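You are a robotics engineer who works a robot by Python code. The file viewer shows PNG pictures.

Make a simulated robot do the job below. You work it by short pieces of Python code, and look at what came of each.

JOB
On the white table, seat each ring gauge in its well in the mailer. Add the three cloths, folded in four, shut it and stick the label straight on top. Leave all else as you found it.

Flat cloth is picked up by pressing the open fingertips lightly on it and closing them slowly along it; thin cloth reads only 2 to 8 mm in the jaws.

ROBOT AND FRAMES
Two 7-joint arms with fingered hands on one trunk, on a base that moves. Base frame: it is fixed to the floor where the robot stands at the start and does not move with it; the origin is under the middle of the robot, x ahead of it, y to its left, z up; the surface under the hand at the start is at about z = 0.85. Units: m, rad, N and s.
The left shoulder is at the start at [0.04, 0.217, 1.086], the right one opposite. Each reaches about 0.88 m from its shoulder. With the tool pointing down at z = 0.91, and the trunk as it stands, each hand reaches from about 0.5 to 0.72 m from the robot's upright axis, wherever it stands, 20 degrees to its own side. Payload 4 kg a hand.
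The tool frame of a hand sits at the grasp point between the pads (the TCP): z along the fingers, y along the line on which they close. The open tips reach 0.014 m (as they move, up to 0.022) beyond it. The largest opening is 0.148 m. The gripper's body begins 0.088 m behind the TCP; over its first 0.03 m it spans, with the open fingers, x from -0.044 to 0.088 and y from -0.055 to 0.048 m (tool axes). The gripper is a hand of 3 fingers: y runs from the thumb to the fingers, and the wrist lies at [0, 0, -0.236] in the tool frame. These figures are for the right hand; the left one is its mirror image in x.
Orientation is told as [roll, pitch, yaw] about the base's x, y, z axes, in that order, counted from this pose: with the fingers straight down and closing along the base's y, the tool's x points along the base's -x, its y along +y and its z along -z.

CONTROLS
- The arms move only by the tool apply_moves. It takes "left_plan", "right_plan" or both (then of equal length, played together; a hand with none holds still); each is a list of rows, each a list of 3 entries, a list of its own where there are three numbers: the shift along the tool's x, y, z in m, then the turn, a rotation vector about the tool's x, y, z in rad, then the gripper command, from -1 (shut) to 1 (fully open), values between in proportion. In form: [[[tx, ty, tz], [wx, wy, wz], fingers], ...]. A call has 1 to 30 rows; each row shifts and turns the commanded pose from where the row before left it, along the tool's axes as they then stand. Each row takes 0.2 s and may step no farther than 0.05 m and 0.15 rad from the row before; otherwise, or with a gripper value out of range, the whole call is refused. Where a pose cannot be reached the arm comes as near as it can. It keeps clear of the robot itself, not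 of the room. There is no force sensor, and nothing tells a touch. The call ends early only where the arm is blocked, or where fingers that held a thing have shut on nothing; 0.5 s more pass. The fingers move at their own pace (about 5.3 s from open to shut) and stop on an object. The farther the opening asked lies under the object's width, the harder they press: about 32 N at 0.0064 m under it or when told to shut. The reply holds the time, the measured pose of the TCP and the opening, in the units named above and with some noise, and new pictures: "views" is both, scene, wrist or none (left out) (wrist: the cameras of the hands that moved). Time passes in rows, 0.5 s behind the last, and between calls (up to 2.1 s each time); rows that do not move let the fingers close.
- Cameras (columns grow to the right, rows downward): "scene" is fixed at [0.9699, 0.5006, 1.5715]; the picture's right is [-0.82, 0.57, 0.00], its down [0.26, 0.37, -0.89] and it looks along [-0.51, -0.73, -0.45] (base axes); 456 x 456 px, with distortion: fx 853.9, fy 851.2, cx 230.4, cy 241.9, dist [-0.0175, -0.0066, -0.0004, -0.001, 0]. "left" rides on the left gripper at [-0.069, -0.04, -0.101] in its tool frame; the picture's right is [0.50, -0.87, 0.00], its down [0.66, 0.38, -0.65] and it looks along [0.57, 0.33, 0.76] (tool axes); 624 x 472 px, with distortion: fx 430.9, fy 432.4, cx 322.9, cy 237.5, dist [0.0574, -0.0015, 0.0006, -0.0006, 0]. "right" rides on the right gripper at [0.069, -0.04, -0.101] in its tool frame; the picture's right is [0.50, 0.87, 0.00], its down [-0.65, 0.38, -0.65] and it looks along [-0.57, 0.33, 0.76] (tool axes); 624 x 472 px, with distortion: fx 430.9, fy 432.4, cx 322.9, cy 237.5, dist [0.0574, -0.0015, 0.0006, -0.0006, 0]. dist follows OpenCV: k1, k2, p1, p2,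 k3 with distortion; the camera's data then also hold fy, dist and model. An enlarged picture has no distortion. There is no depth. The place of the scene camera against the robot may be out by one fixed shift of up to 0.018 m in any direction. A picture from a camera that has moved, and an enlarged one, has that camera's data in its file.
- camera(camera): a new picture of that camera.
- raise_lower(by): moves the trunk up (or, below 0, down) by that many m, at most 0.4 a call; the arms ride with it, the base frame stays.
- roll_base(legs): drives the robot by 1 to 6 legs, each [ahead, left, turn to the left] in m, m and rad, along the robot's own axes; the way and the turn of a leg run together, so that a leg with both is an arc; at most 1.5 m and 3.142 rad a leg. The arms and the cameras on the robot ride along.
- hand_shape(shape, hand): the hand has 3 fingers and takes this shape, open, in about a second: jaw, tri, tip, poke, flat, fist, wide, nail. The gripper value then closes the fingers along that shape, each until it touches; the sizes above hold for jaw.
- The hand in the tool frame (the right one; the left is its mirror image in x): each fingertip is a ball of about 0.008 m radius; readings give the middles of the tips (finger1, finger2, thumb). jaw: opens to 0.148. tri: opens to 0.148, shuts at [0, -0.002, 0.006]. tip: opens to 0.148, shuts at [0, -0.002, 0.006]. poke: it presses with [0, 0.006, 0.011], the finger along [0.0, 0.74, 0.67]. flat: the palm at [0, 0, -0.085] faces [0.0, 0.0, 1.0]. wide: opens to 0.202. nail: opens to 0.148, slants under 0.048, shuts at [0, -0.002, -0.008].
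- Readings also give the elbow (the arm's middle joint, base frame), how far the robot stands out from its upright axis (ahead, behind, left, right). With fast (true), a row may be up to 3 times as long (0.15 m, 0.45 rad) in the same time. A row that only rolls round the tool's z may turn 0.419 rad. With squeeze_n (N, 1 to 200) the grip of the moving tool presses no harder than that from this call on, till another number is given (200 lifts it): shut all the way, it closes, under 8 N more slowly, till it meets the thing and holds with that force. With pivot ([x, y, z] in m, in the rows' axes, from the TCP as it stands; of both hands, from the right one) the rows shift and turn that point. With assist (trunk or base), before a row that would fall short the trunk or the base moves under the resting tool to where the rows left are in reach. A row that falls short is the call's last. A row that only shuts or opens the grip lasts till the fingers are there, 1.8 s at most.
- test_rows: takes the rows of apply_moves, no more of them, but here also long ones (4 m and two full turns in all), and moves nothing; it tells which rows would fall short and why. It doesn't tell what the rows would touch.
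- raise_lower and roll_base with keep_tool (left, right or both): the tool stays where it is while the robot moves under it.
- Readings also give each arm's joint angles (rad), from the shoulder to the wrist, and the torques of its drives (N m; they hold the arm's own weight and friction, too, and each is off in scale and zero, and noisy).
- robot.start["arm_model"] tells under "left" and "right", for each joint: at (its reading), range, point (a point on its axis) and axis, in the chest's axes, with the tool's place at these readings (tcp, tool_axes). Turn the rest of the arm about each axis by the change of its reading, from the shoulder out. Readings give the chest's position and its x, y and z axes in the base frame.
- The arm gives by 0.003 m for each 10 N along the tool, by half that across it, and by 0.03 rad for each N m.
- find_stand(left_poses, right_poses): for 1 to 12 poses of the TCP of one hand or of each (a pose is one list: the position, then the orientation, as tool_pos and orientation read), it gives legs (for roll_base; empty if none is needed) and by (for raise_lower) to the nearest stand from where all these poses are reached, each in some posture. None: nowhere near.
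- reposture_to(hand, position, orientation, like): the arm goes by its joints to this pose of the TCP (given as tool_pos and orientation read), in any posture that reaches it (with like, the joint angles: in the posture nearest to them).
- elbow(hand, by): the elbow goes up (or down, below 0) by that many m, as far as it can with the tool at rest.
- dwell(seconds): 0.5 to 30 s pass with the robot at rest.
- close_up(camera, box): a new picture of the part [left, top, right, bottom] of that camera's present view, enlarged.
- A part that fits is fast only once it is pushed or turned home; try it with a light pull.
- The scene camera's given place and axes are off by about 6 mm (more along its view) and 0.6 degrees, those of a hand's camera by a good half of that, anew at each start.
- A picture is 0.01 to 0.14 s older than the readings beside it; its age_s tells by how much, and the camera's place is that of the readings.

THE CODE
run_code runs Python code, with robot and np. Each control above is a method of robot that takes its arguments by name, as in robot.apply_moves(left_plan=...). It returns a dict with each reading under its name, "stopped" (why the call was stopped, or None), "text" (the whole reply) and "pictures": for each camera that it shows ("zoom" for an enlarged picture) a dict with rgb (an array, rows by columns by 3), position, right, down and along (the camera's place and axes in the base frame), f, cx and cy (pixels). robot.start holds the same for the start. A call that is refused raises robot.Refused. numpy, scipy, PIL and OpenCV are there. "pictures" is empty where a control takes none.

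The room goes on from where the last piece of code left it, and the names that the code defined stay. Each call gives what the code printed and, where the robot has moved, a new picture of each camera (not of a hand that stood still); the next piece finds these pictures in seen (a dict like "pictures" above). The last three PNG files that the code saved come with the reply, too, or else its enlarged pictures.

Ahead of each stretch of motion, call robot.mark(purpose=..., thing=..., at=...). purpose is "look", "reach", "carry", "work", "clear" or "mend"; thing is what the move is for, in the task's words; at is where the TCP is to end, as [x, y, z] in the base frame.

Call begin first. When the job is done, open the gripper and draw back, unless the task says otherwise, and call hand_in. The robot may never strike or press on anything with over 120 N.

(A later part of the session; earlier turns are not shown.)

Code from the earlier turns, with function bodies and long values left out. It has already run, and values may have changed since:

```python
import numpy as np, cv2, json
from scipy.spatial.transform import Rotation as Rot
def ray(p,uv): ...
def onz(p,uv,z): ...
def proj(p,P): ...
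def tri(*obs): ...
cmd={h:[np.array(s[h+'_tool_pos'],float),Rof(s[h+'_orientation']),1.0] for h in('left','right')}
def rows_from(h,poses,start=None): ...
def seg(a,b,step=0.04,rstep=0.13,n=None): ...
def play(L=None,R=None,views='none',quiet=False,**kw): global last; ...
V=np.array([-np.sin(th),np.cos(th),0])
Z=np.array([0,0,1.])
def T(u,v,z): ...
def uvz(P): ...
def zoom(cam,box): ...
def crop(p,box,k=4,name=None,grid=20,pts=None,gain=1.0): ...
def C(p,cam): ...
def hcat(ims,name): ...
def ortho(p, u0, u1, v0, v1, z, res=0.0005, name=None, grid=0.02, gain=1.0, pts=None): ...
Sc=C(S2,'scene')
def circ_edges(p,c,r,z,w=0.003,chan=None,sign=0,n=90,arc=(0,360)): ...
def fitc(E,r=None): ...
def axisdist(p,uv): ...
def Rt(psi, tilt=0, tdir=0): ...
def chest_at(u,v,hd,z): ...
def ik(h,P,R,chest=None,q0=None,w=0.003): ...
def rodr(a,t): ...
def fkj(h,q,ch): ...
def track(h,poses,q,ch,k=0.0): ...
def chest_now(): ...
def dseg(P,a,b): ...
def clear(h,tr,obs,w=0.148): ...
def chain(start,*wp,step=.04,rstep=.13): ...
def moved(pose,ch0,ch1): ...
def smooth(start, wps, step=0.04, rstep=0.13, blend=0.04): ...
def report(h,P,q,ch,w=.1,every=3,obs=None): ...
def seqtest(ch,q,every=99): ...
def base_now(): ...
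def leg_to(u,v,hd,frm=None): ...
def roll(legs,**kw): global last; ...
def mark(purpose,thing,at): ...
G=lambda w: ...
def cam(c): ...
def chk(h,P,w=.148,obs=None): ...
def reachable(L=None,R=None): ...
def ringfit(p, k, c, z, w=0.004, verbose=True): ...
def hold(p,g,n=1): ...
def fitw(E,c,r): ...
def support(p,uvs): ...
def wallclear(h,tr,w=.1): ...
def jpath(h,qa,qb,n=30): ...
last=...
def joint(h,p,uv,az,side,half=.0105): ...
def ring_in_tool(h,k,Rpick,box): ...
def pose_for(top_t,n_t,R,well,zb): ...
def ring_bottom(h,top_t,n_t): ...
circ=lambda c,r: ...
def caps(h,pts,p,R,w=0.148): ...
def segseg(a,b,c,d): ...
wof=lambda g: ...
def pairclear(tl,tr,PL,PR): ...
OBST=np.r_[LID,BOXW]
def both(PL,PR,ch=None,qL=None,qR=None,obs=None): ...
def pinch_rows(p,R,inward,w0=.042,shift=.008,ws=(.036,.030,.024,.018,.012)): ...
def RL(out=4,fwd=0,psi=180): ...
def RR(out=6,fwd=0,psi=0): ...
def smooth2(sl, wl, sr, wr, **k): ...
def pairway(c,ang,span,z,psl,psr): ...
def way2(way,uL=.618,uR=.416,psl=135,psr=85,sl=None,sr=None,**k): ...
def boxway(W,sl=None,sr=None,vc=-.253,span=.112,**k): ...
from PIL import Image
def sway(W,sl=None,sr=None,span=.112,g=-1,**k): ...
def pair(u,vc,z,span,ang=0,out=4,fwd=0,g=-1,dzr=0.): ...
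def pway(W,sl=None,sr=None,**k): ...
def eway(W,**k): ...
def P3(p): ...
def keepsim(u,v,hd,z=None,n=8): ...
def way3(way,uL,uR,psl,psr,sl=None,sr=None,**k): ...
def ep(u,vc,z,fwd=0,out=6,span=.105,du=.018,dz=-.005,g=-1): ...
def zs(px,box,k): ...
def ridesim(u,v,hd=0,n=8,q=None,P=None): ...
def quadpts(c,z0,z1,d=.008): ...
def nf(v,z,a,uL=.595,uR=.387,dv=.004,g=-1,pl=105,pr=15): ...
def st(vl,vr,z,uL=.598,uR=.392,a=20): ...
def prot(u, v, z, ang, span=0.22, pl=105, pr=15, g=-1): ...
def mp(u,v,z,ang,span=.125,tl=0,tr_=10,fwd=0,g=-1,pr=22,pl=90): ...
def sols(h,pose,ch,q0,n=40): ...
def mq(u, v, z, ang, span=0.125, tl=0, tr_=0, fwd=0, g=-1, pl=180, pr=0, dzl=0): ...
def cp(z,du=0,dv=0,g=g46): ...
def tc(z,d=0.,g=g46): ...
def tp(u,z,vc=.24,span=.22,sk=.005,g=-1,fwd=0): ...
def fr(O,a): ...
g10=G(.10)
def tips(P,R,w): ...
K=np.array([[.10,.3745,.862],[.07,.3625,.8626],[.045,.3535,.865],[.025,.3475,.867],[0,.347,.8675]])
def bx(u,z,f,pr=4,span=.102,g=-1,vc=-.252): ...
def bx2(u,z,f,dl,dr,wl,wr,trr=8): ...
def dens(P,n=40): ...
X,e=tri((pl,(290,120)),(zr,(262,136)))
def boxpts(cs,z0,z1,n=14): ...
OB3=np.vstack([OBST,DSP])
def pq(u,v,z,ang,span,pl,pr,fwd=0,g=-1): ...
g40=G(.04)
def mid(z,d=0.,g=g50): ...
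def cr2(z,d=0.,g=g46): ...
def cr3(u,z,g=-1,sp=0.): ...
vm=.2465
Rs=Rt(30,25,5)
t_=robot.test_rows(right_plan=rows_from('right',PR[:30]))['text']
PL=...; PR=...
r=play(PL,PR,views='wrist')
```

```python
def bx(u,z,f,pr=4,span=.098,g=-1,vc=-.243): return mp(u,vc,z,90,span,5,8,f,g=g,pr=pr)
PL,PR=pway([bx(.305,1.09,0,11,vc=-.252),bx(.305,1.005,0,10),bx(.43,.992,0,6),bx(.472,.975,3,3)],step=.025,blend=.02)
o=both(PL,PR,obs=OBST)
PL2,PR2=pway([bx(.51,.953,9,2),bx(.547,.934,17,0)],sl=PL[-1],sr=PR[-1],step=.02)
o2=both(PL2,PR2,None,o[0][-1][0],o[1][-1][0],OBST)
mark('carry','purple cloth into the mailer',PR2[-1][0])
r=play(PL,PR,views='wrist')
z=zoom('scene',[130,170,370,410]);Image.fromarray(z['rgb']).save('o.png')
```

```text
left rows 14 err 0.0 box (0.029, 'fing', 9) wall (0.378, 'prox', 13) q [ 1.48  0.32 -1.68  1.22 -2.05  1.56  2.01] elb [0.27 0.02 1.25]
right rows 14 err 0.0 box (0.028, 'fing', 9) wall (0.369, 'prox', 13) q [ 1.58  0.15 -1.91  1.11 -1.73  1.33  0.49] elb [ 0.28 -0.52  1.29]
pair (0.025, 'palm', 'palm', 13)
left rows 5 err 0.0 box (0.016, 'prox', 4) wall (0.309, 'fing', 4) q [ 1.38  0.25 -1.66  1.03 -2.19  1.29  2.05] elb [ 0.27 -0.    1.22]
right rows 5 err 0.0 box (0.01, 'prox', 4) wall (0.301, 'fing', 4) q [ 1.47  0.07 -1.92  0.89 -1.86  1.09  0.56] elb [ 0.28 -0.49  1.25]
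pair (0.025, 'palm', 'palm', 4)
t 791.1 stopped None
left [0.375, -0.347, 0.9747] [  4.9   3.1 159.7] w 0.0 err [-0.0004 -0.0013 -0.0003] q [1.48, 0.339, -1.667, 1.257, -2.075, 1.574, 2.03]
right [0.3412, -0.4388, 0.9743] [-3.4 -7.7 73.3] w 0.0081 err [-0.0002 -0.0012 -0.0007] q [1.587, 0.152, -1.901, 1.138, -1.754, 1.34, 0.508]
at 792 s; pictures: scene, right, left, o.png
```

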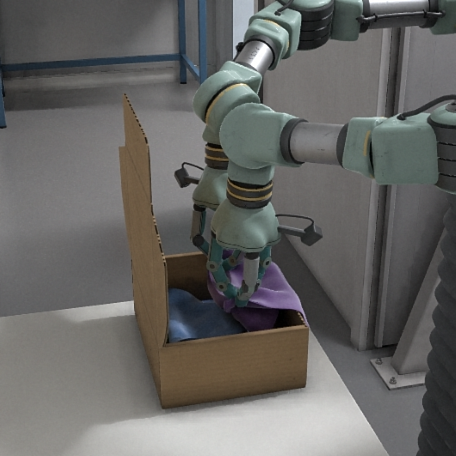

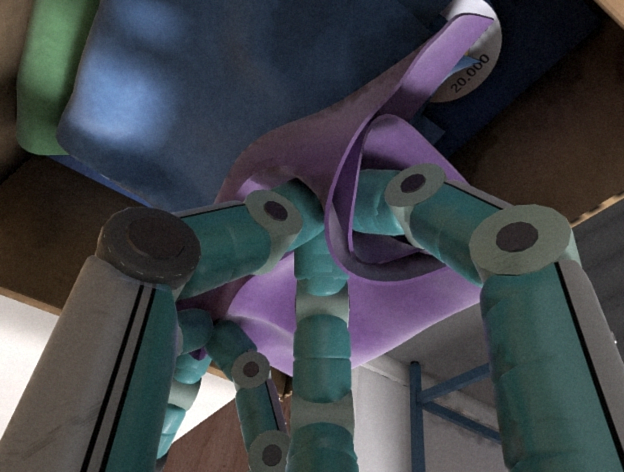

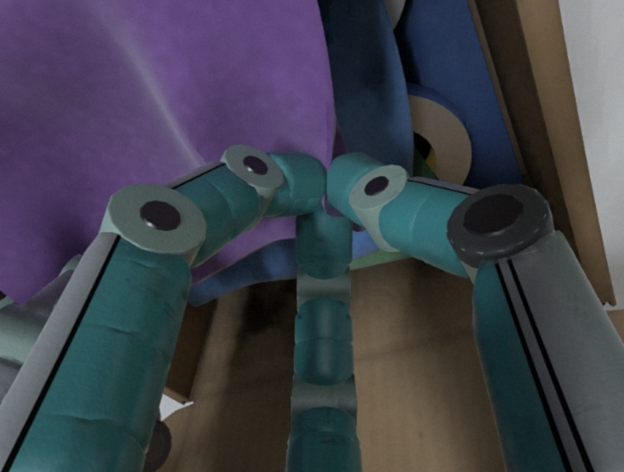

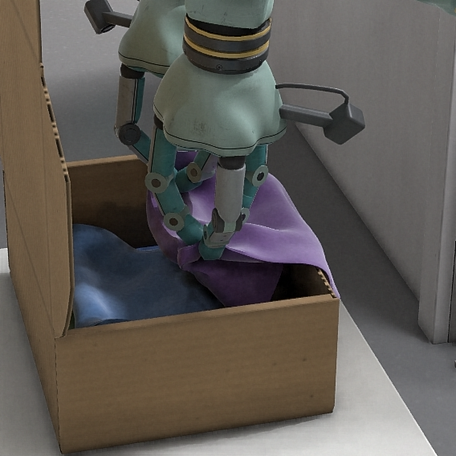

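```python
r=play(PL2,PR2,views='wrist')
z=zoom('scene',[130,170,370,410]);Image.fromarray(z['rgb']).save('o.png')
```

```text
t 793.7 stopped None
left [0.4455, -0.3727, 0.9339] [  4.9  17.1 159.6] w 0.0 err [-0.0002 -0.001  -0.0001] q [1.379, 0.274, -1.642, 1.072, -2.22, 1.306, 2.066]
right [0.4126, -0.4648, 0.9337] [-17.2  -7.7  72. ] w 0.0081 err [ 0.0009 -0.0012 -0.0003] q [1.478, 0.082, -1.906, 0.927, -1.888, 1.098, 0.588]
at 794 s; pictures: scene, right, left, o.png
```

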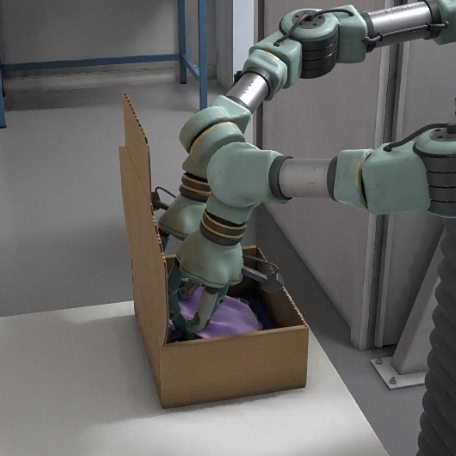

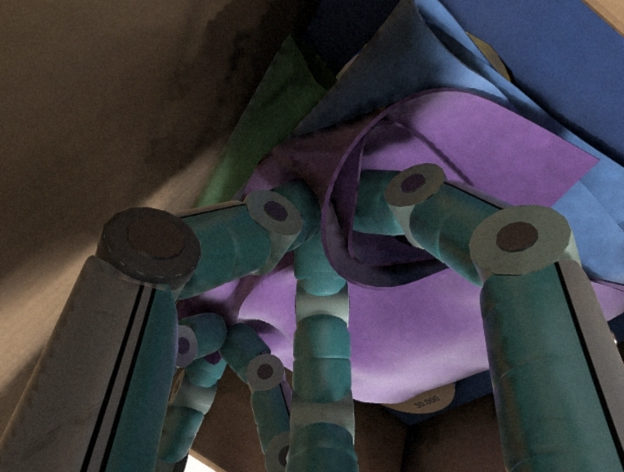

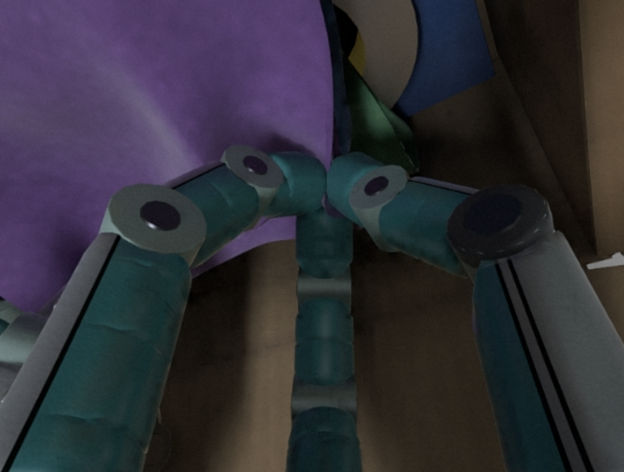

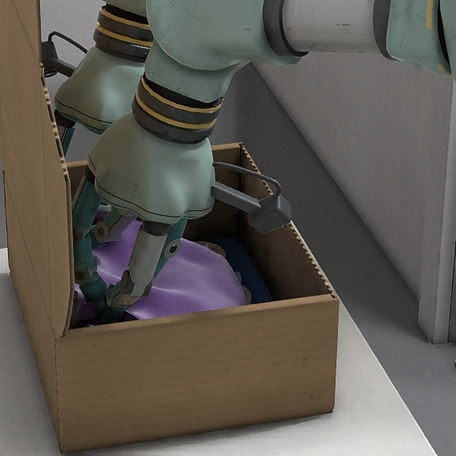

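```python
pr_=C(r['pictures']['right'],'right');print([uvz(onz(pr_,(598,160),z_)).round(3) for z_ in(.895,.905,.915)])
def bx2(u,z,f,dl,dr,wl,wr,trr=8):
    F_=Rot.from_rotvec(-V*np.radians(f)).as_matrix()
    return (T(u,-.194+dl,z),F_@Rt(180,5,270),G(wl) if wl>0 else -1),(T(u,-.292-dr,z),F_@Rt(90,trr,90),G(wr) if wr>0 else -1)
L=[];R=[]
for i in range(1,9):
    t=min(1,i/7);a,b=bx2(.547-.006*t,.934-.008*min(1,i/2),17,.005*t,.016*t,.022*t,.01+.022*t,8-8*t);L.append(a);R.append(b)
PL,PR=pway([bx2(.536,.948,17,.008,.03,.022,.032,0),bx2(.515,1.0,14,.012,.045,.022,.032,0),bx2(.44,1.06,5,.015,.04,.022,.032,0)],sl=L[-1],sr=R[-1],step=.02,blend=.012)
o=both(L+PL,R+PR,obs=OBST)
mark('clear','purple cloth',PR[-1][0])
r=play(L+PL,R+PR,views='wrist')
z=zoom('scene',[150,230,320,400]);Image.fromarray(z['rgb']).save('o.png')
pl,pr_=C(r['pictures']['left'],'left'),C(r['pictures']['right'],'right')
_=hcat([ortho(pl,.38,.62,-.40,-.10,.915,res=.0005,gain=1.7),ortho(pr_,.38,.62,-.40,-.10,.915,res=.0005,gain=1.5)],'o2')
```

```text
[array([ 0.493, -0.344,  0.895]), array([ 0.498, -0.347,  0.905]), array([ 0.503, -0.349,  0.915])]
left rows 19 err 0.0002 box (0.003, 'fing', 6) wall (0.31, 'fing', 0) q [ 1.63  0.45 -1.65  1.5  -2.06  1.68  2.11] elb [0.26 0.07 1.31]
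right rows 19 err 0.0 box (0.007, 'prox', 0) wall (0.302, 'fing', 0) q [ 1.81  0.24 -1.96  1.4  -1.79  1.48  0.67] elb [ 0.27 -0.56  1.36]
pair (0.026, 'palm', 'palm', 0)
t 798.1 stopped None
left [0.3507, -0.3213, 1.0601] [  4.8   5.1 159.7] w 0.0223 err [ 0.0001 -0.0008  0.0001] q [1.628, 0.459, -1.641, 1.522, -2.073, 1.691, 2.122]
right [0.2974, -0.4654, 1.0598] [-5.  -0.1 69.8] w 0.0313 err [-0.0001 -0.0014 -0.0002] q [1.812, 0.241, -1.953, 1.421, -1.798, 1.485, 0.684]
at 798 s; pictures: scene, right, left, o.png, o2.png
```

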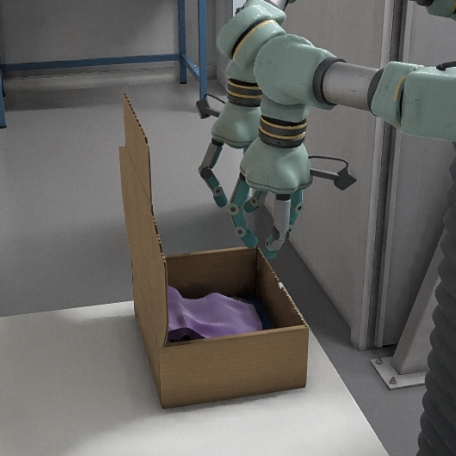

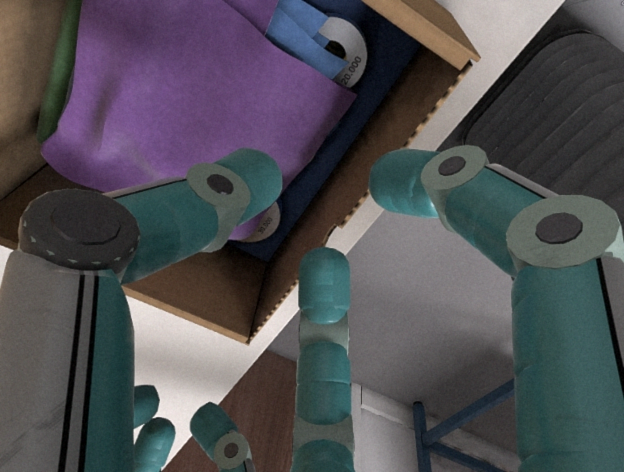

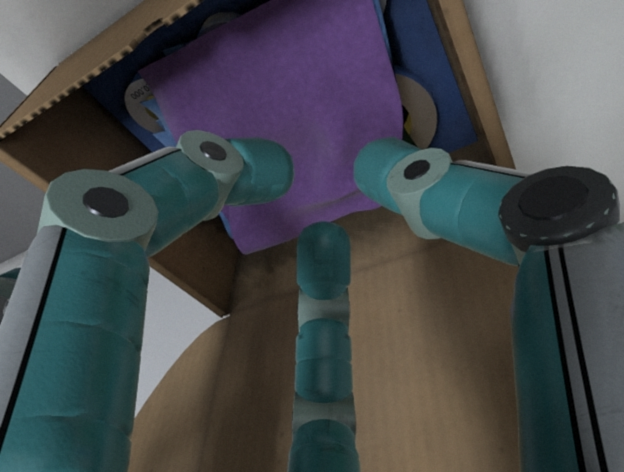

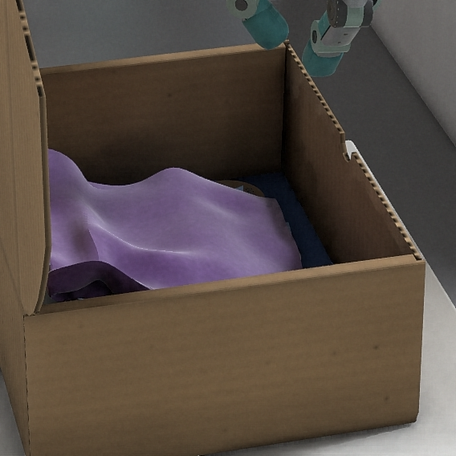

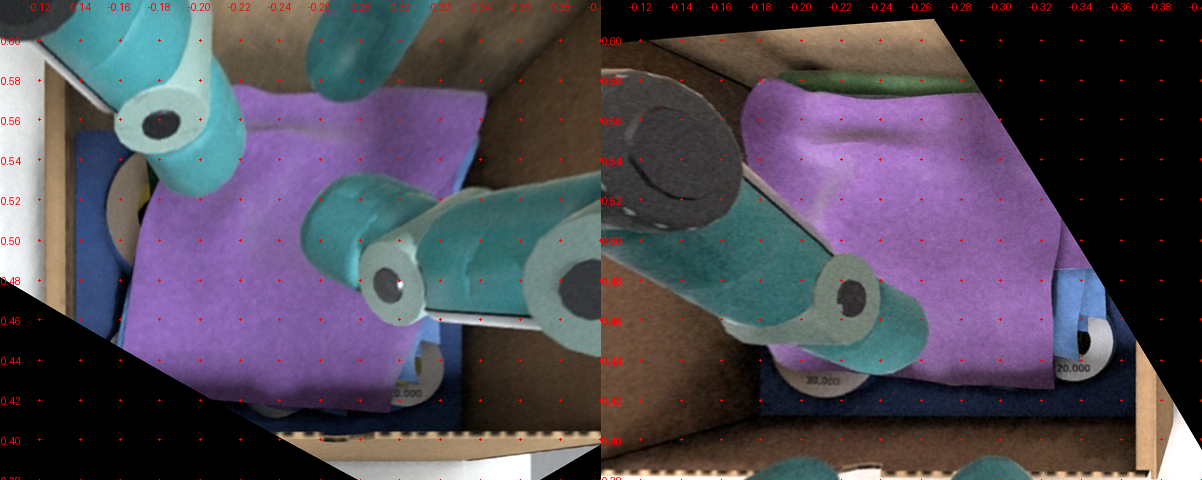

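```python
z=zoom('right',[160,0,380,150]);a=Image.fromarray(np.clip(z['rgb']*1.9,0,255).astype(np.uint8))
z=zoom('left',[320,0,480,200]);b=Image.fromarray(np.clip(z['rgb']*2.4,0,255).astype(np.uint8))
_=hcat([a,b],'o')
z=zoom('left',[110,40,330,270]);a=Image.fromarray(np.clip(z['rgb']*2.4,0,255).astype(np.uint8))
z=zoom('scene',[160,275,240,350]);b=Image.fromarray(np.clip(z['rgb']*1.4,0,255).astype(np.uint8))
_=hcat([a,b],'o2')
```

```text
at 798 s; pictures: o.png, o2.png
```

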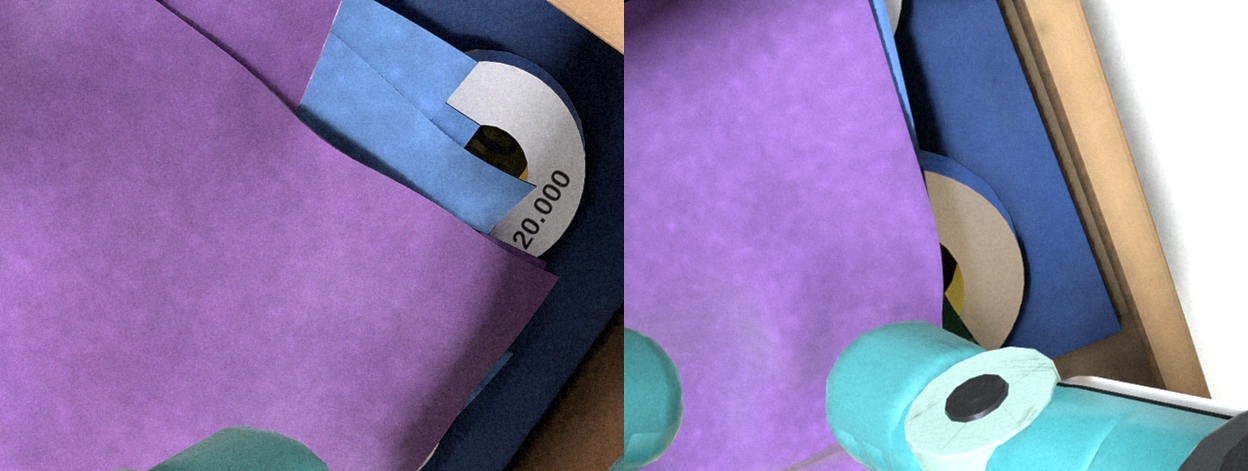

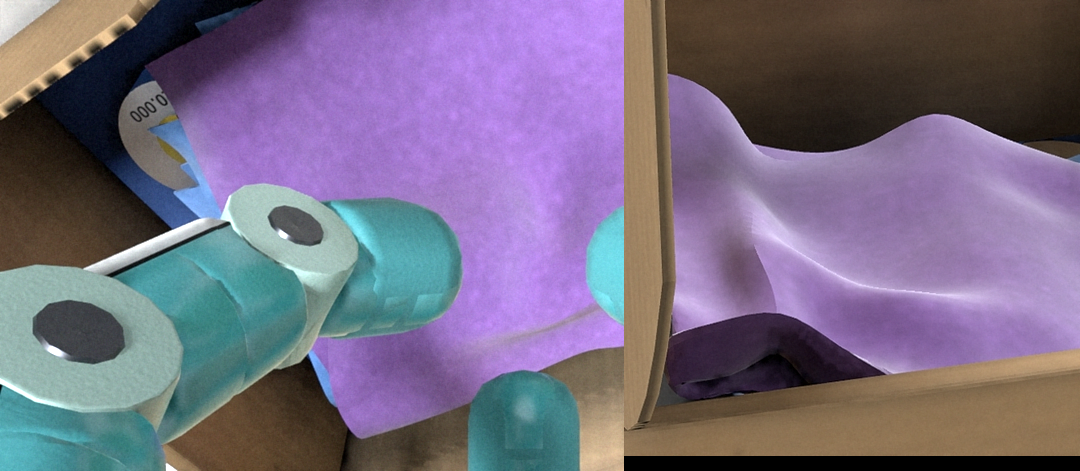

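```python
prevL,prevR=pl,pr_
PL,PR=pway([((T(.47,-.172,.995),RL(0,3,180),G(.036)),(T(.47,-.325,.995),RR(0,3,0),G(.036)))],step=.03,rstep=.13)
o=both(PL,PR,obs=OBST)
mark('mend','purple cloth: its upper half, to even the second fold',T(.475,-.32,.92))
r=play(PL,PR,views='wrist')
pl,pr_=C(r['pictures']['left'],'left'),C(r['pictures']['right'],'right')
_=hcat([ortho(pl,.38,.62,-.40,-.10,.91,res=.0005,gain=1.9),ortho(pr_,.38,.62,-.40,-.10,.91,res=.0005,gain=1.6)],'o2');print(uvz(pl['position']),uvz(pr_['position']))
```

```text
left rows 14 err 0.0001 box (0.032, 'fing', 13) wall (0.38, 'prox', 13) q [ 1.54  0.34 -1.72  1.26 -2.09  1.65  2.  ] elb [0.27 0.03 1.27]
right rows 14 err 0.0001 box (0.034, 'fing', 13) wall (0.38, 'prox', 13) q [ 1.61  0.16 -1.88  1.15 -1.89  1.52  2.09] elb [ 0.28 -0.53  1.3 ]
pair (0.047, 'wrist', 'wrist', 13)
t 801.5 stopped None
left [0.3814, -0.3254, 0.9949] [  0.    3.2 159.8] w 0.0357 err [ 0.0003 -0.001  -0.0001] q [1.543, 0.351, -1.714, 1.288, -2.103, 1.655, 2.025]
right [0.3285, -0.4696, 0.9953] [  0.1  -3.1 -20.2] w 0.0351 err [ 0.0004 -0.0017  0.0003] q [1.635, 0.164, -1.906, 1.173, -1.868, 1.501, 2.115]
[ 0.3981 -0.1359  1.0929] [ 0.3947 -0.3684  1.0922]
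at 802 s; pictures: scene, right, left, o2.png
```

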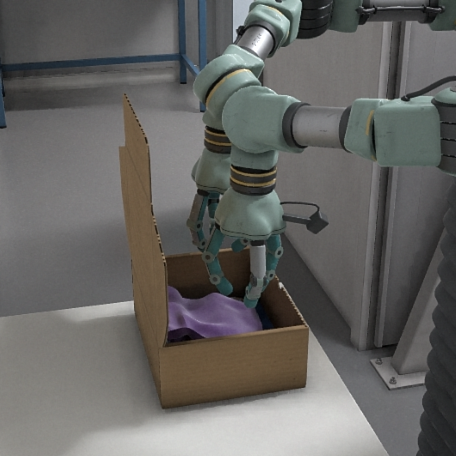

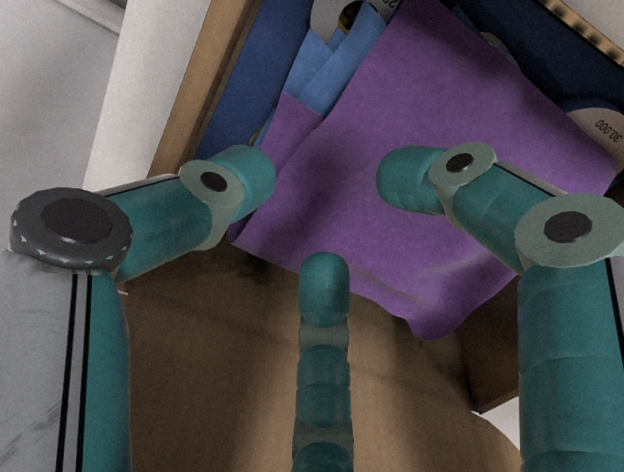

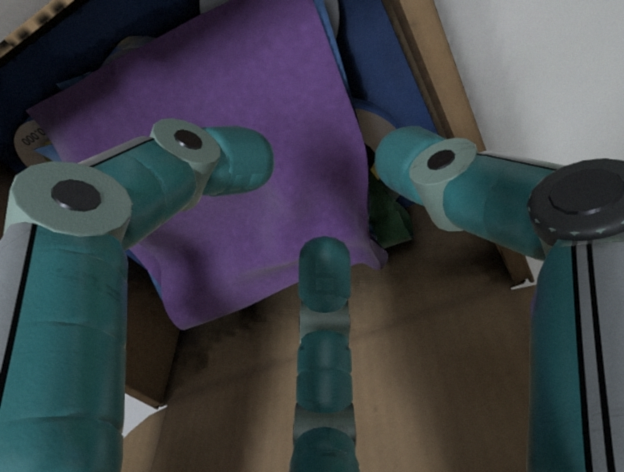

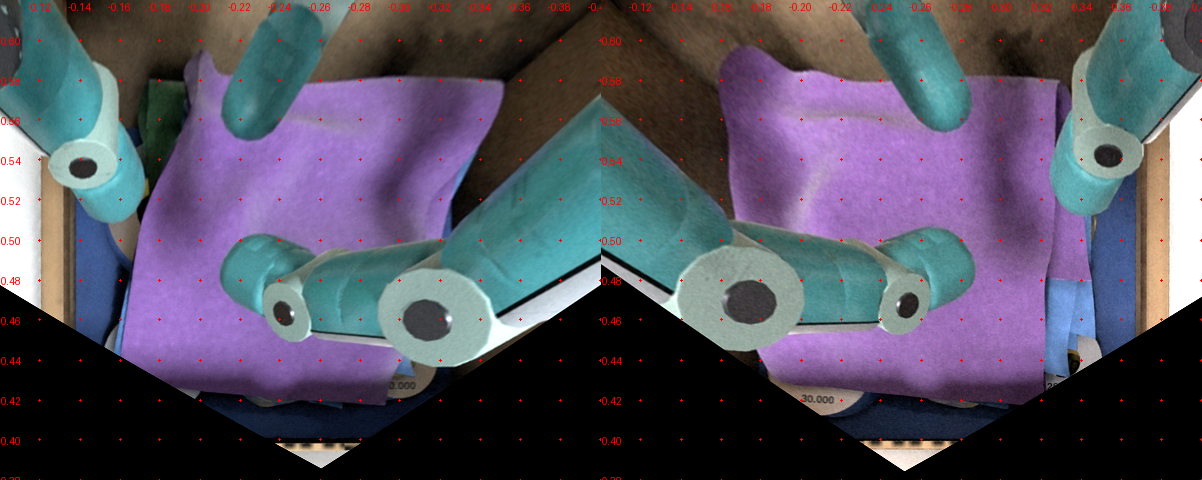

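```python
from scipy import ndimage as ndi
ZL=[C(zoom('left',b),'left') for b in([20,0,240,170],[190,0,410,170],[120,160,400,340])]
ZR=[C(zoom('right',b),'right') for b in([240,0,460,170],[400,0,624,200],[220,150,540,350])]
def raw(ps,z,res=.0005):
    acc=None
    for p in ps:
        a=ortho(p,.40,.60,-.37,-.14,z,res=res,grid=0).raw.astype(np.float32)
        m=(a.sum(2)>0)&~((a[...,1]>a[...,0]*1.35)&(a[...,1]>a[...,2]*.85))
        m=ndi.binary_erosion(m,iterations=3)
        g=np.log(a.sum(2)+10);g=ndi.gaussian_filter(g,1.0)-ndi.gaussian_filter(g,5)
        if acc is None: acc=np.zeros_like(g);M=np.zeros(g.shape,bool)
        acc=np.where(m&~M,g,acc);M|=m
    return acc,M
zs=np.arange(.875,.948,.0015);S=[]
for z_ in zs:
    a,ma=raw(ZL,z_);b,mb=raw(ZR,z_);m=(ma&mb).astype(np.float32)
    a=np.clip(a,-.03,.03);b=np.clip(b,-.03,.03)
    f=lambda x:ndi.gaussian_filter(x*m,9)
    S.append(f(a*b)/np.sqrt(f(a*a)*f(b*b)+1e-12)*(ndi.gaussian_filter(m,9)>.45))
S=np.array(S);H=zs[S.argmax(0)];Q=S.max(0)
np.set_printoptions(linewidth=220)
print('    ',' '.join('%5.0f'%(v*1000) for v in np.arange(-.16,-.345,-.015)))
for u in np.arange(.58,.415,-.01):
    print('%.2f'%u,' '.join(('%5.0f'%(H[int((.60-u)/.0005),int((-.14-v)/.0005)]*1000) if Q[int((.60-u)/.0005),int((-.14-v)/.0005)]>.3 else '    .') for v in np.arange(-.16,-.345,-.015)))
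z=zoom('left',[300,0,430,200]);a=Image.fromarray(np.clip(z['rgb']*2.6,0,255).astype(np.uint8))
z=zoom('right',[260,20,400,170]);b=Image.fromarray(np.clip(z['rgb']*1.9,0,255).astype(np.uint8));_=hcat([a,b],'o')
```

```text
-160  -175  -190  -205  -220  -235  -250  -265  -280  -295  -310  -325  -340
0.58     .     .   947   909   939     .   876   945     .   911   912   938     .
0.57     .     .     .   921     .   885   893     .     .   920   921   923     .
0.56     .     .   944   921     .     .   927     .     .   933   930   926   911
0.55     .     .   888   923     .   936   933     .   915   918   920   924   902
0.54     .     .   888   924     .   941   944   944   926   917   945   918     .
0.53     .   884   921   909   938   921     .   906   905   905   945   912   882
0.52     .   887   932   911   890   890   906   876   903   903   942   909   893
0.51     .     .   920   905   890   899   905     .   879   903   932   900     .
0.50   875   900   923   945   924     .   914   921   914   900   932     .     .
0.49     .   884     .   939   933   930   927   933   947   933     .     .     .
0.48     .     .     .     .   879     .   902   882     .     .     .     .     .
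0.47     .     .   875   918   884   891   884   891     .     .     .     .     .
0.46   884   894   887   903   884   899   914   897     .     .   879     .     .
0.45     .   896   894   918   894   930   923   902   875   897   888   887     .
0.44     .   897   896   891   890   888   893   894   894   896   890   875     .
0.43     .     .   932   882   881   944   936   942   914   876   891     .     .
0.42     .     .     .   915   881   875   875   900   881   881     .     .     .
at 802 s; pictures: o.png
```

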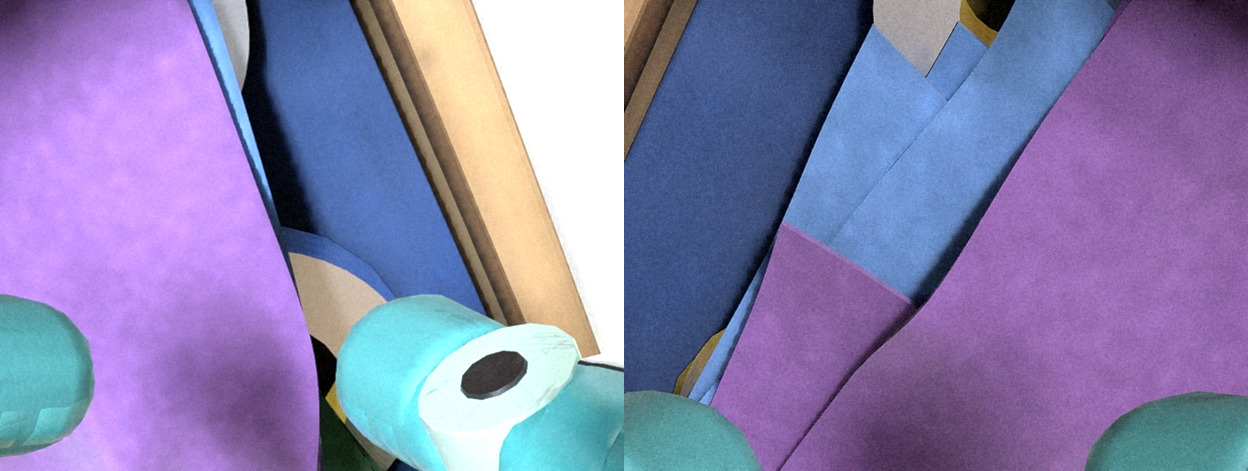

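```python
zr=C(z,'right')
zs_=zoom('scene',[170,280,270,345]);zsc=Sc(zs_);Image.fromarray(np.clip(zs_['rgb']*1.4,0,255).astype(np.uint8)).save('o.png')
for nm,a,b in[('lower corner',(160,222),None),('T junction',(295,307),None)]:
    print(nm,[uvz(onz(zr,a,z_)).round(3).tolist() for z_ in(.885,.895,.905)])
# same points in the earlier right picture
print('T prev',[uvz(onz(prevR,(265,34),z_)).round(3).tolist() for z_ in(.885,.895,.905)])
X,e=tri((zr,(250,22)),(prevR,(327,17)));print('blue corner',uvz(X),e)
_=crop(prevR,(240,0,370,110),5,name='o2',gain=1.8,grid=10)
```

```text
Traceback (most recent call last):
  File "code283", line 2, in <module>
    zs_=zoom('scene',[170,280,270,345]);zsc=Sc(zs_);Image.fromarray(np.clip(zs_['rgb']*1.4,0,255).astype(np.uint8)).save('o.png')
                                            ~~^^^^^
TypeError: 'dict' object is not callable
at 802 s; pictures: 705_zoom.png
```

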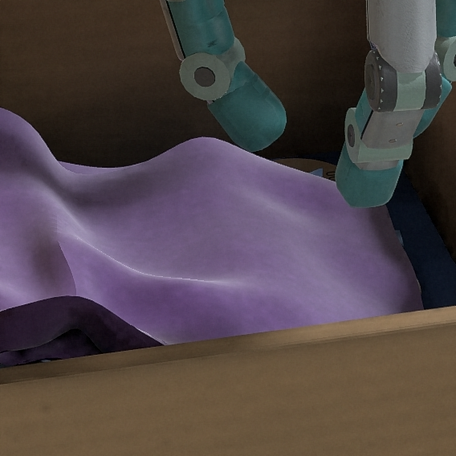

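```python
sraw=cam('scene')
def spx(zp,px): return np.ravel(proj(sraw,np.array(zp['position'])+ray(zp,px)[0]))
RE=dens([(492,25),(420,110),(365,195),(330,255),(295,307),(225,370),(160,468)],15)
for px in[(110,168),(160,155),(200,137),(240,150),(290,170),(335,182),(385,205)]:
    q=spx(zs_,px);res=[tri((Sc,tuple(q)),(zr,tuple(a))) for a in RE];E=np.array([x[1][0] for x in res]);i=E.argmin()
    print(px,RE[i].round(),uvz(res[i][0]).round(3),round(E[i],4))
for nm,a in[('lower corner',(160,222)),('T junction',(295,307))]:
    print(nm,[uvz(onz(zr,a,z_)).round(3).tolist() for z_ in(.885,.895,.905)])
_=crop(prevR,(240,0,370,110),5,name='o2',gain=1.8,grid=10)
```

```text
(110, 168) [197. 412.] [ 0.513 -0.323  0.896] 0.0002
(160, 155) [250. 348.] [ 0.496 -0.322  0.899] 0.0001
(200, 137) [302. 296.] [ 0.482 -0.321  0.905] 0.0001
(240, 150) [358. 208.] [ 0.468 -0.319  0.899] 0.0001
(290, 170) [435.  92.] [ 0.451 -0.317  0.89 ] 0.0002
(335, 182) [492.  25.] [ 0.438 -0.313  0.885] 0.0025
(385, 205) [492.  25.] [ 0.431 -0.309  0.879] 0.0117
lower corner [[0.491, -0.341, 0.885], [0.487, -0.343, 0.895], [0.482, -0.344, 0.905]]
T junction [[0.493, -0.316, 0.885], [0.488, -0.318, 0.895], [0.484, -0.321, 0.905]]
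at 802 s; pictures: o2.png
```

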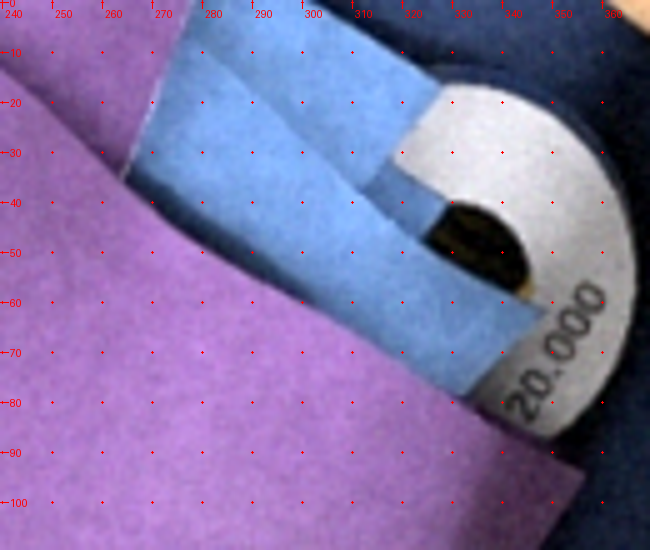

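```python
def cl2(h,P,Rr,w):
    tr=track(h,[(P,Rr,G(w))]*4,last[h+'_joint angles'],chest_now());return tr,[(nm,round(float(dseg(OBST,a,b)-rr),3)) for nm,a,b,rr in caps(h,*tr[-1][2:],w) if dseg(OBST,a,b)-rr<.012],round(tr[-1][1],4)
for ps,tl,td,w,P in[(75,18,45,.04,(.483,-.311,.9105)),(75,14,45,.036,(.483,-.313,.908)),(70,16,40,.04,(.486,-.313,.9095)),(80,14,50,.036,(.483,-.311,.908))]:
    Rr=Rt(ps,tl,td);tr,c,e=cl2('right',T(*P),Rr,w);print('R',ps,tl,w,c,e,np.round(tips(T(*P),Rr,w),3).tolist())
for ps,tl,td,w,P in[(120,0,90,.034,(.487,-.172,.909)),(120,6,90,.034,(.487,-.170,.909)),(240,6,90,.034,(.487,-.170,.909))]:
    Rr=Rt(ps,tl,td);tr,c,e=cl2('left',T(*P),Rr,w);print('L',ps,tl,w,c,e,np.round(tips(T(*P),Rr,w),3).tolist())
```

```text
R 75 18 0.04 [('prox', 0.002), ('fing', 0.004)] 0.0 [[0.465, -0.329, 0.896], [0.477, -0.283, 0.909], [0.511, -0.317, 0.909]]
R 75 14 0.036 [('prox', 0.003), ('fing', 0.004)] 0.0 [[0.466, -0.33, 0.896], [0.477, -0.287, 0.905], [0.509, -0.319, 0.905]]
R 70 16 0.04 [('prox', 0.005), ('fing', 0.007)] 0.0 [[0.467, -0.329, 0.896], [0.482, -0.285, 0.908], [0.513, -0.322, 0.908]]
R 80 14 0.036 [('prox', 0.001), ('fing', 0.002)] 0.0 [[0.468, -0.329, 0.896], [0.475, -0.286, 0.905], [0.509, -0.315, 0.905]]
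L 120 0 0.034 [('prox', 0.004), ('fing', 0.005), ('prox', 0.004), ('fing', 0.005)] 0.0 [[0.487, -0.197, 0.903], [0.465, -0.16, 0.903], [0.509, -0.159, 0.903]]
L 120 6 0.034 [('prox', 0.007), ('fing', 0.008), ('prox', 0.007), ('fing', 0.008)] 0.0 [[0.487, -0.194, 0.9], [0.465, -0.157, 0.904], [0.509, -0.157, 0.904]]
L 240 6 0.034 [('prox', 0.007), ('fing', 0.008), ('prox', 0.007), ('fing', 0.008)] 0.0 [[0.509, -0.157, 0.904], [0.487, -0.194, 0.9], [0.465, -0.157, 0.904]]
at 802 s; pictures: none, as the robot has not moved
```

```python
Rr=Rt(72,16,42);g34=G(.034)
PL,PR=pway([((T(.487,-.17,.985),Rt(125,6,90),g34),(T(.483,-.308,.965),Rr,g40)),((T(.487,-.17,.98),Rt(120,6,90),g34),(T(.485,-.313,.93),Rr,g40)),((T(.487,-.17,.975),Rt(120,6,90),g34),(T(.485,-.313,.9095),Rr,g40))],step=.015,blend=.008)
o=both(PL,PR,obs=OBST)
r=play(PL,PR,views='wrist')
z=zoom('scene',[170,280,270,345]);Image.fromarray(np.clip(z['rgb']*1.4,0,255).astype(np.uint8)).save('o.png')
```

```text
left rows 16 err 0.0 box (0.023, 'fing', 15) wall (0.361, 'prox', 15) q [ 1.57  0.19 -1.89  1.01 -1.97  1.65  0.85] elb [ 0.28 -0.02  1.28]
right rows 16 err 0.0001 box (0.003, 'prox', 14) wall (0.365, 'fing', 13) q [ 1.47  0.23 -1.94  1.22 -1.9   1.05  1.07] elb [ 0.27 -0.55  1.24]
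pair (0.023, 'prox', 'prox', 8)
t 805.6 stopped None
left [0.3983, -0.3299, 0.975] [ -3.2  -5.3 100.1] w 0.0351 err [ 0.0005 -0.0015  0.    ] q [1.578, 0.204, -1.89, 1.042, -1.974, 1.644, 0.869]
right [0.3463, -0.4637, 0.9092] [ -8.  -13.7  52.7] w 0.0389 err [ 0.     -0.0019 -0.0003] q [1.473, 0.239, -1.929, 1.236, -1.92, 1.068, 1.079]
at 806 s; pictures: scene, right, left, o.png
```

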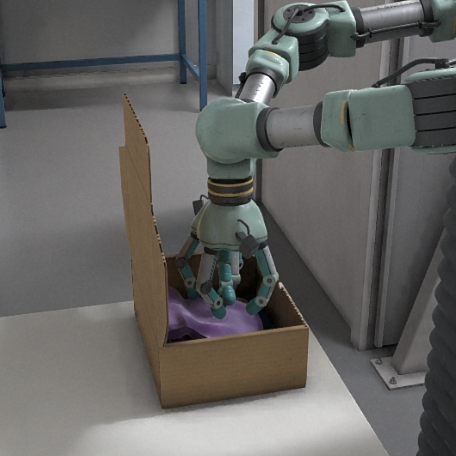

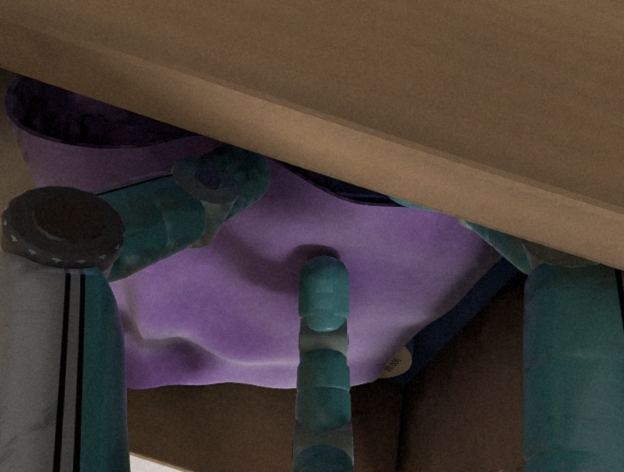

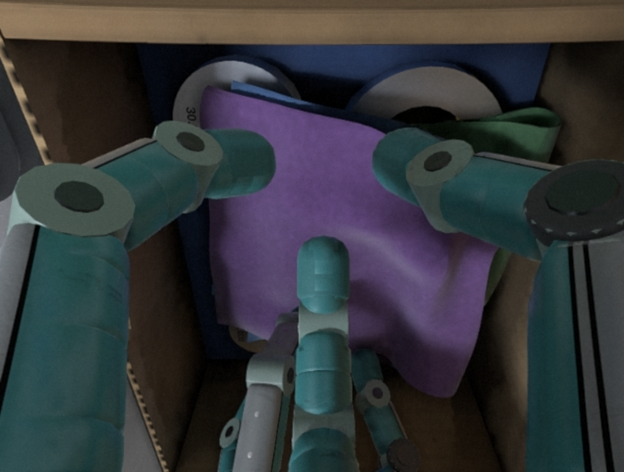

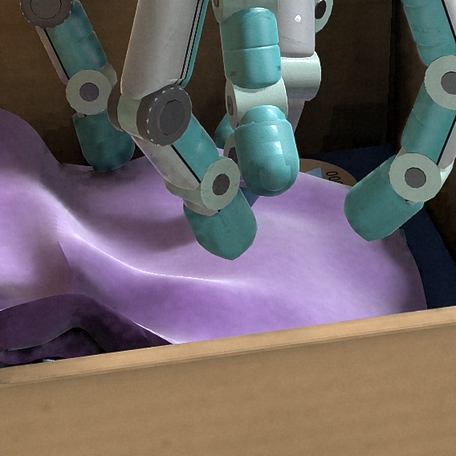

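```python
PR=seg(cmd['right'],(T(.490,-.305,.910),Rr,g40),n=3)
KK=np.array([[.04,.490,-.305,.910],[.02,.4885,-.303,.9085],[0,.4855,-.301,.911]])
for w in np.linspace(.036,0,10):
    q=[np.interp(-w,-KK[:,0],KK[:,j]) for j in(1,2,3)];PR.append((T(*q),Rr,G(max(w-.004,0)) if w>.005 else -1))
PR+=hold(PR[-1],-1,4)
PR+=seg(PR[-1],(T(.489,-.301,.932),Rt(72,12,42),-1),n=3)
mark('mend','purple cloth: pinch the upper half\'s right edge',PR[-1][0])
r=play(None,PR,views='wrist')
z=zoom('scene',[170,270,280,345]);Image.fromarray(np.clip(z['rgb']*1.4,0,255).astype(np.uint8)).save('o.png')
Image.fromarray(np.clip(cam('left')['rgb']*1.8,0,255).astype(np.uint8)).save('o2.png')
```

```text
t 811.1 stopped None
right [0.3544, -0.4531, 0.9313] [ -6.1 -10.6  52.2] w 0.0133 err [ 0.0002 -0.0011 -0.0007] q [1.517, 0.169, -1.929, 1.148, -1.85, 1.178, 0.986]
at 811 s; pictures: scene, right, o.png, o2.png
```

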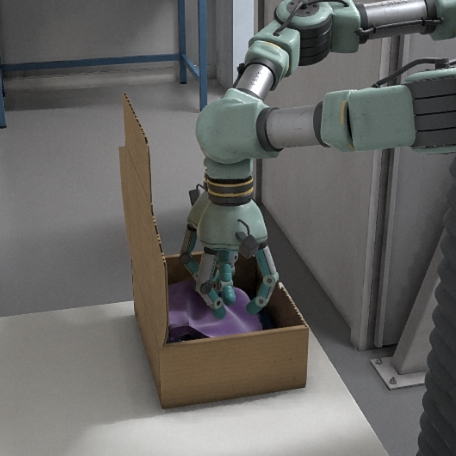

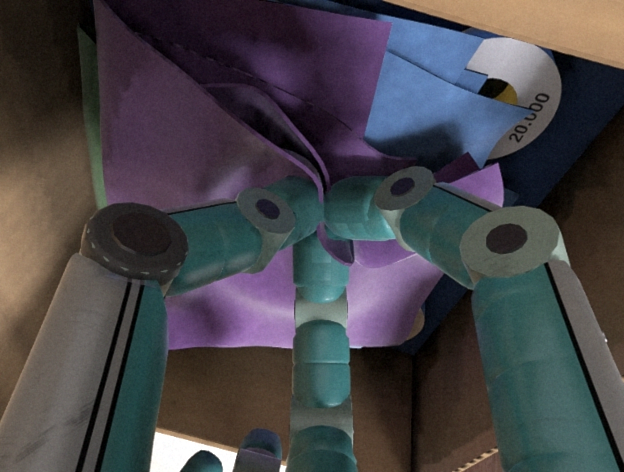

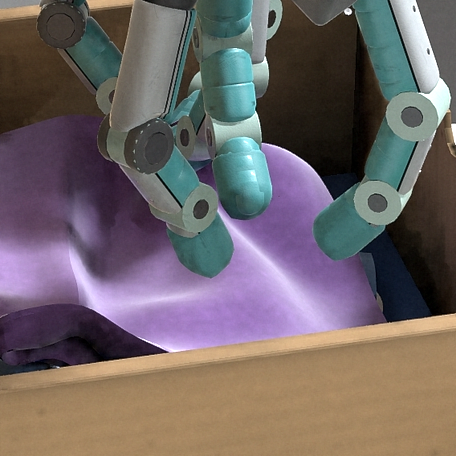

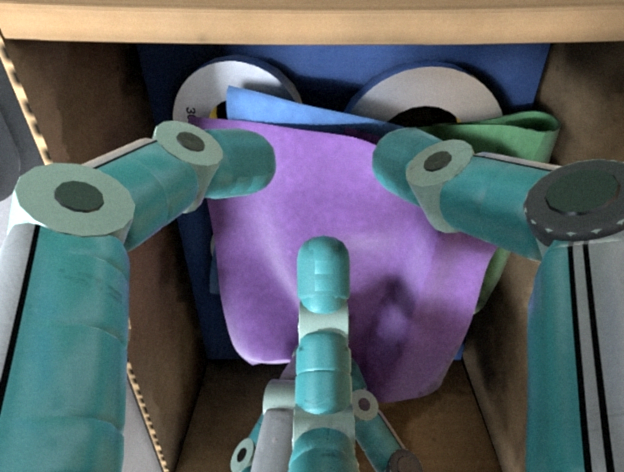

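```python
pl=C(cam('left'),'left');print(uvz(pl['position']))
_=ortho(pl,.40,.60,-.30,-.13,.90,res=.0003,gain=2.0,name='o',grid=.01)
z=zoom('left',[170,60,450,200]);Image.fromarray(np.clip(z['rgb']*2.2,0,255).astype(np.uint8)).save('o2.png')
```

```text
[ 0.4874 -0.1063  1.0849]
at 811 s; pictures: o.png, o2.png
```

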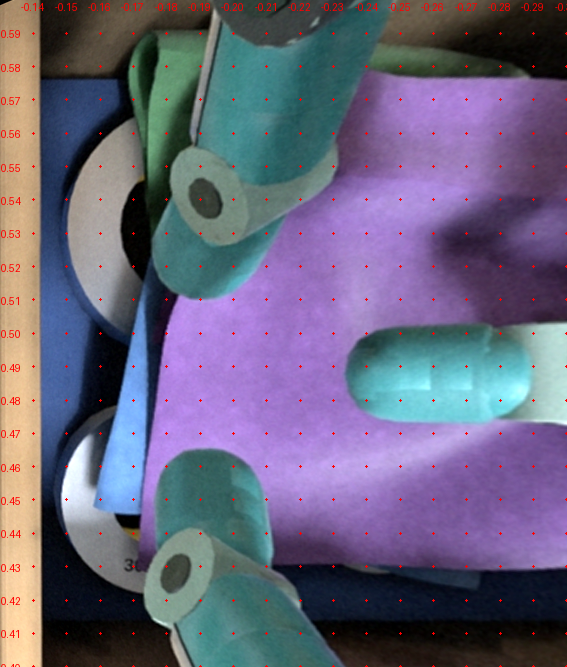

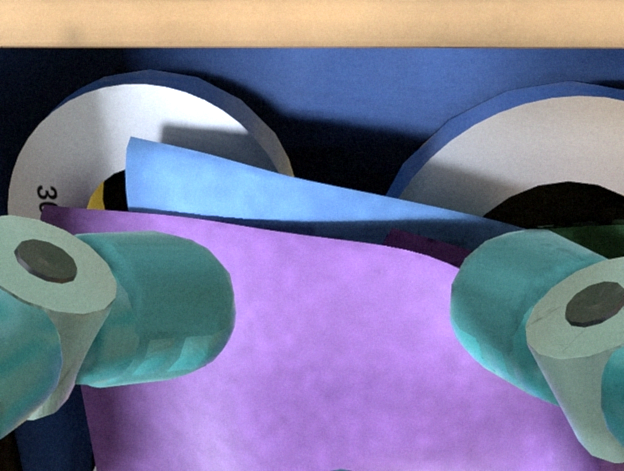

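```python
Rl=Rt(108,16,-42)
PL,PR=pway([((T(.485,-.19,.965),Rl,g40),(T(.492,-.303,.952),Rt(75,6,42),-1))],step=.008)
o=both(PL,PR,obs=OBST)
mark('mend','purple cloth: pinch the upper half\'s left edge',T(.487,-.2,.912))
r=play(PL,PR,views='wrist');prevL=pl;pl=C(r['pictures']['left'],'left');pr_=C(r['pictures']['right'],'right');print(uvz(pl['position']))
_=hcat([ortho(pl,.40,.60,-.30,-.13,.90,res=.0003,gain=2.0,grid=.01),ortho(pr_,.40,.60,-.30,-.13,.90,res=.0003,gain=1.5,grid=.01)],'o');print(uvz(pr_['position']))
```

```text
left rows 4 err 0.0 box (0.023, 'fing', 0) wall (0.362, 'prox', 0) q [ 1.48  0.43 -1.74  1.38 -2.05  1.28  0.95] elb [0.26 0.06 1.25]
right rows 4 err 0.0 box (0.031, 'prox', 0) wall (0.353, 'prox', 3) q [ 1.55  0.08 -1.96  0.98 -1.76  1.34  0.75] elb [ 0.28 -0.5   1.27]
pair (0.013, 'prox', 'prox', 2)
t 813.5 stopped None
left [0.3889, -0.3471, 0.9653] [-8.3 13.7 86.6] w 0.0409 err [-0.0001 -0.0006  0.0003] q [1.485, 0.435, -1.735, 1.4, -2.056, 1.281, 0.962]
right [0.3562, -0.4563, 0.9516] [-3.2 -5.1 55. ] w 0.0133 err [-0.0001 -0.0014 -0.0004] q [1.559, 0.094, -1.953, 1.007, -1.765, 1.339, 0.768]
[ 0.4813 -0.0985  1.053 ]
[ 0.5063 -0.3914  1.0481]
at 814 s; pictures: scene, right, left, o.png
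```

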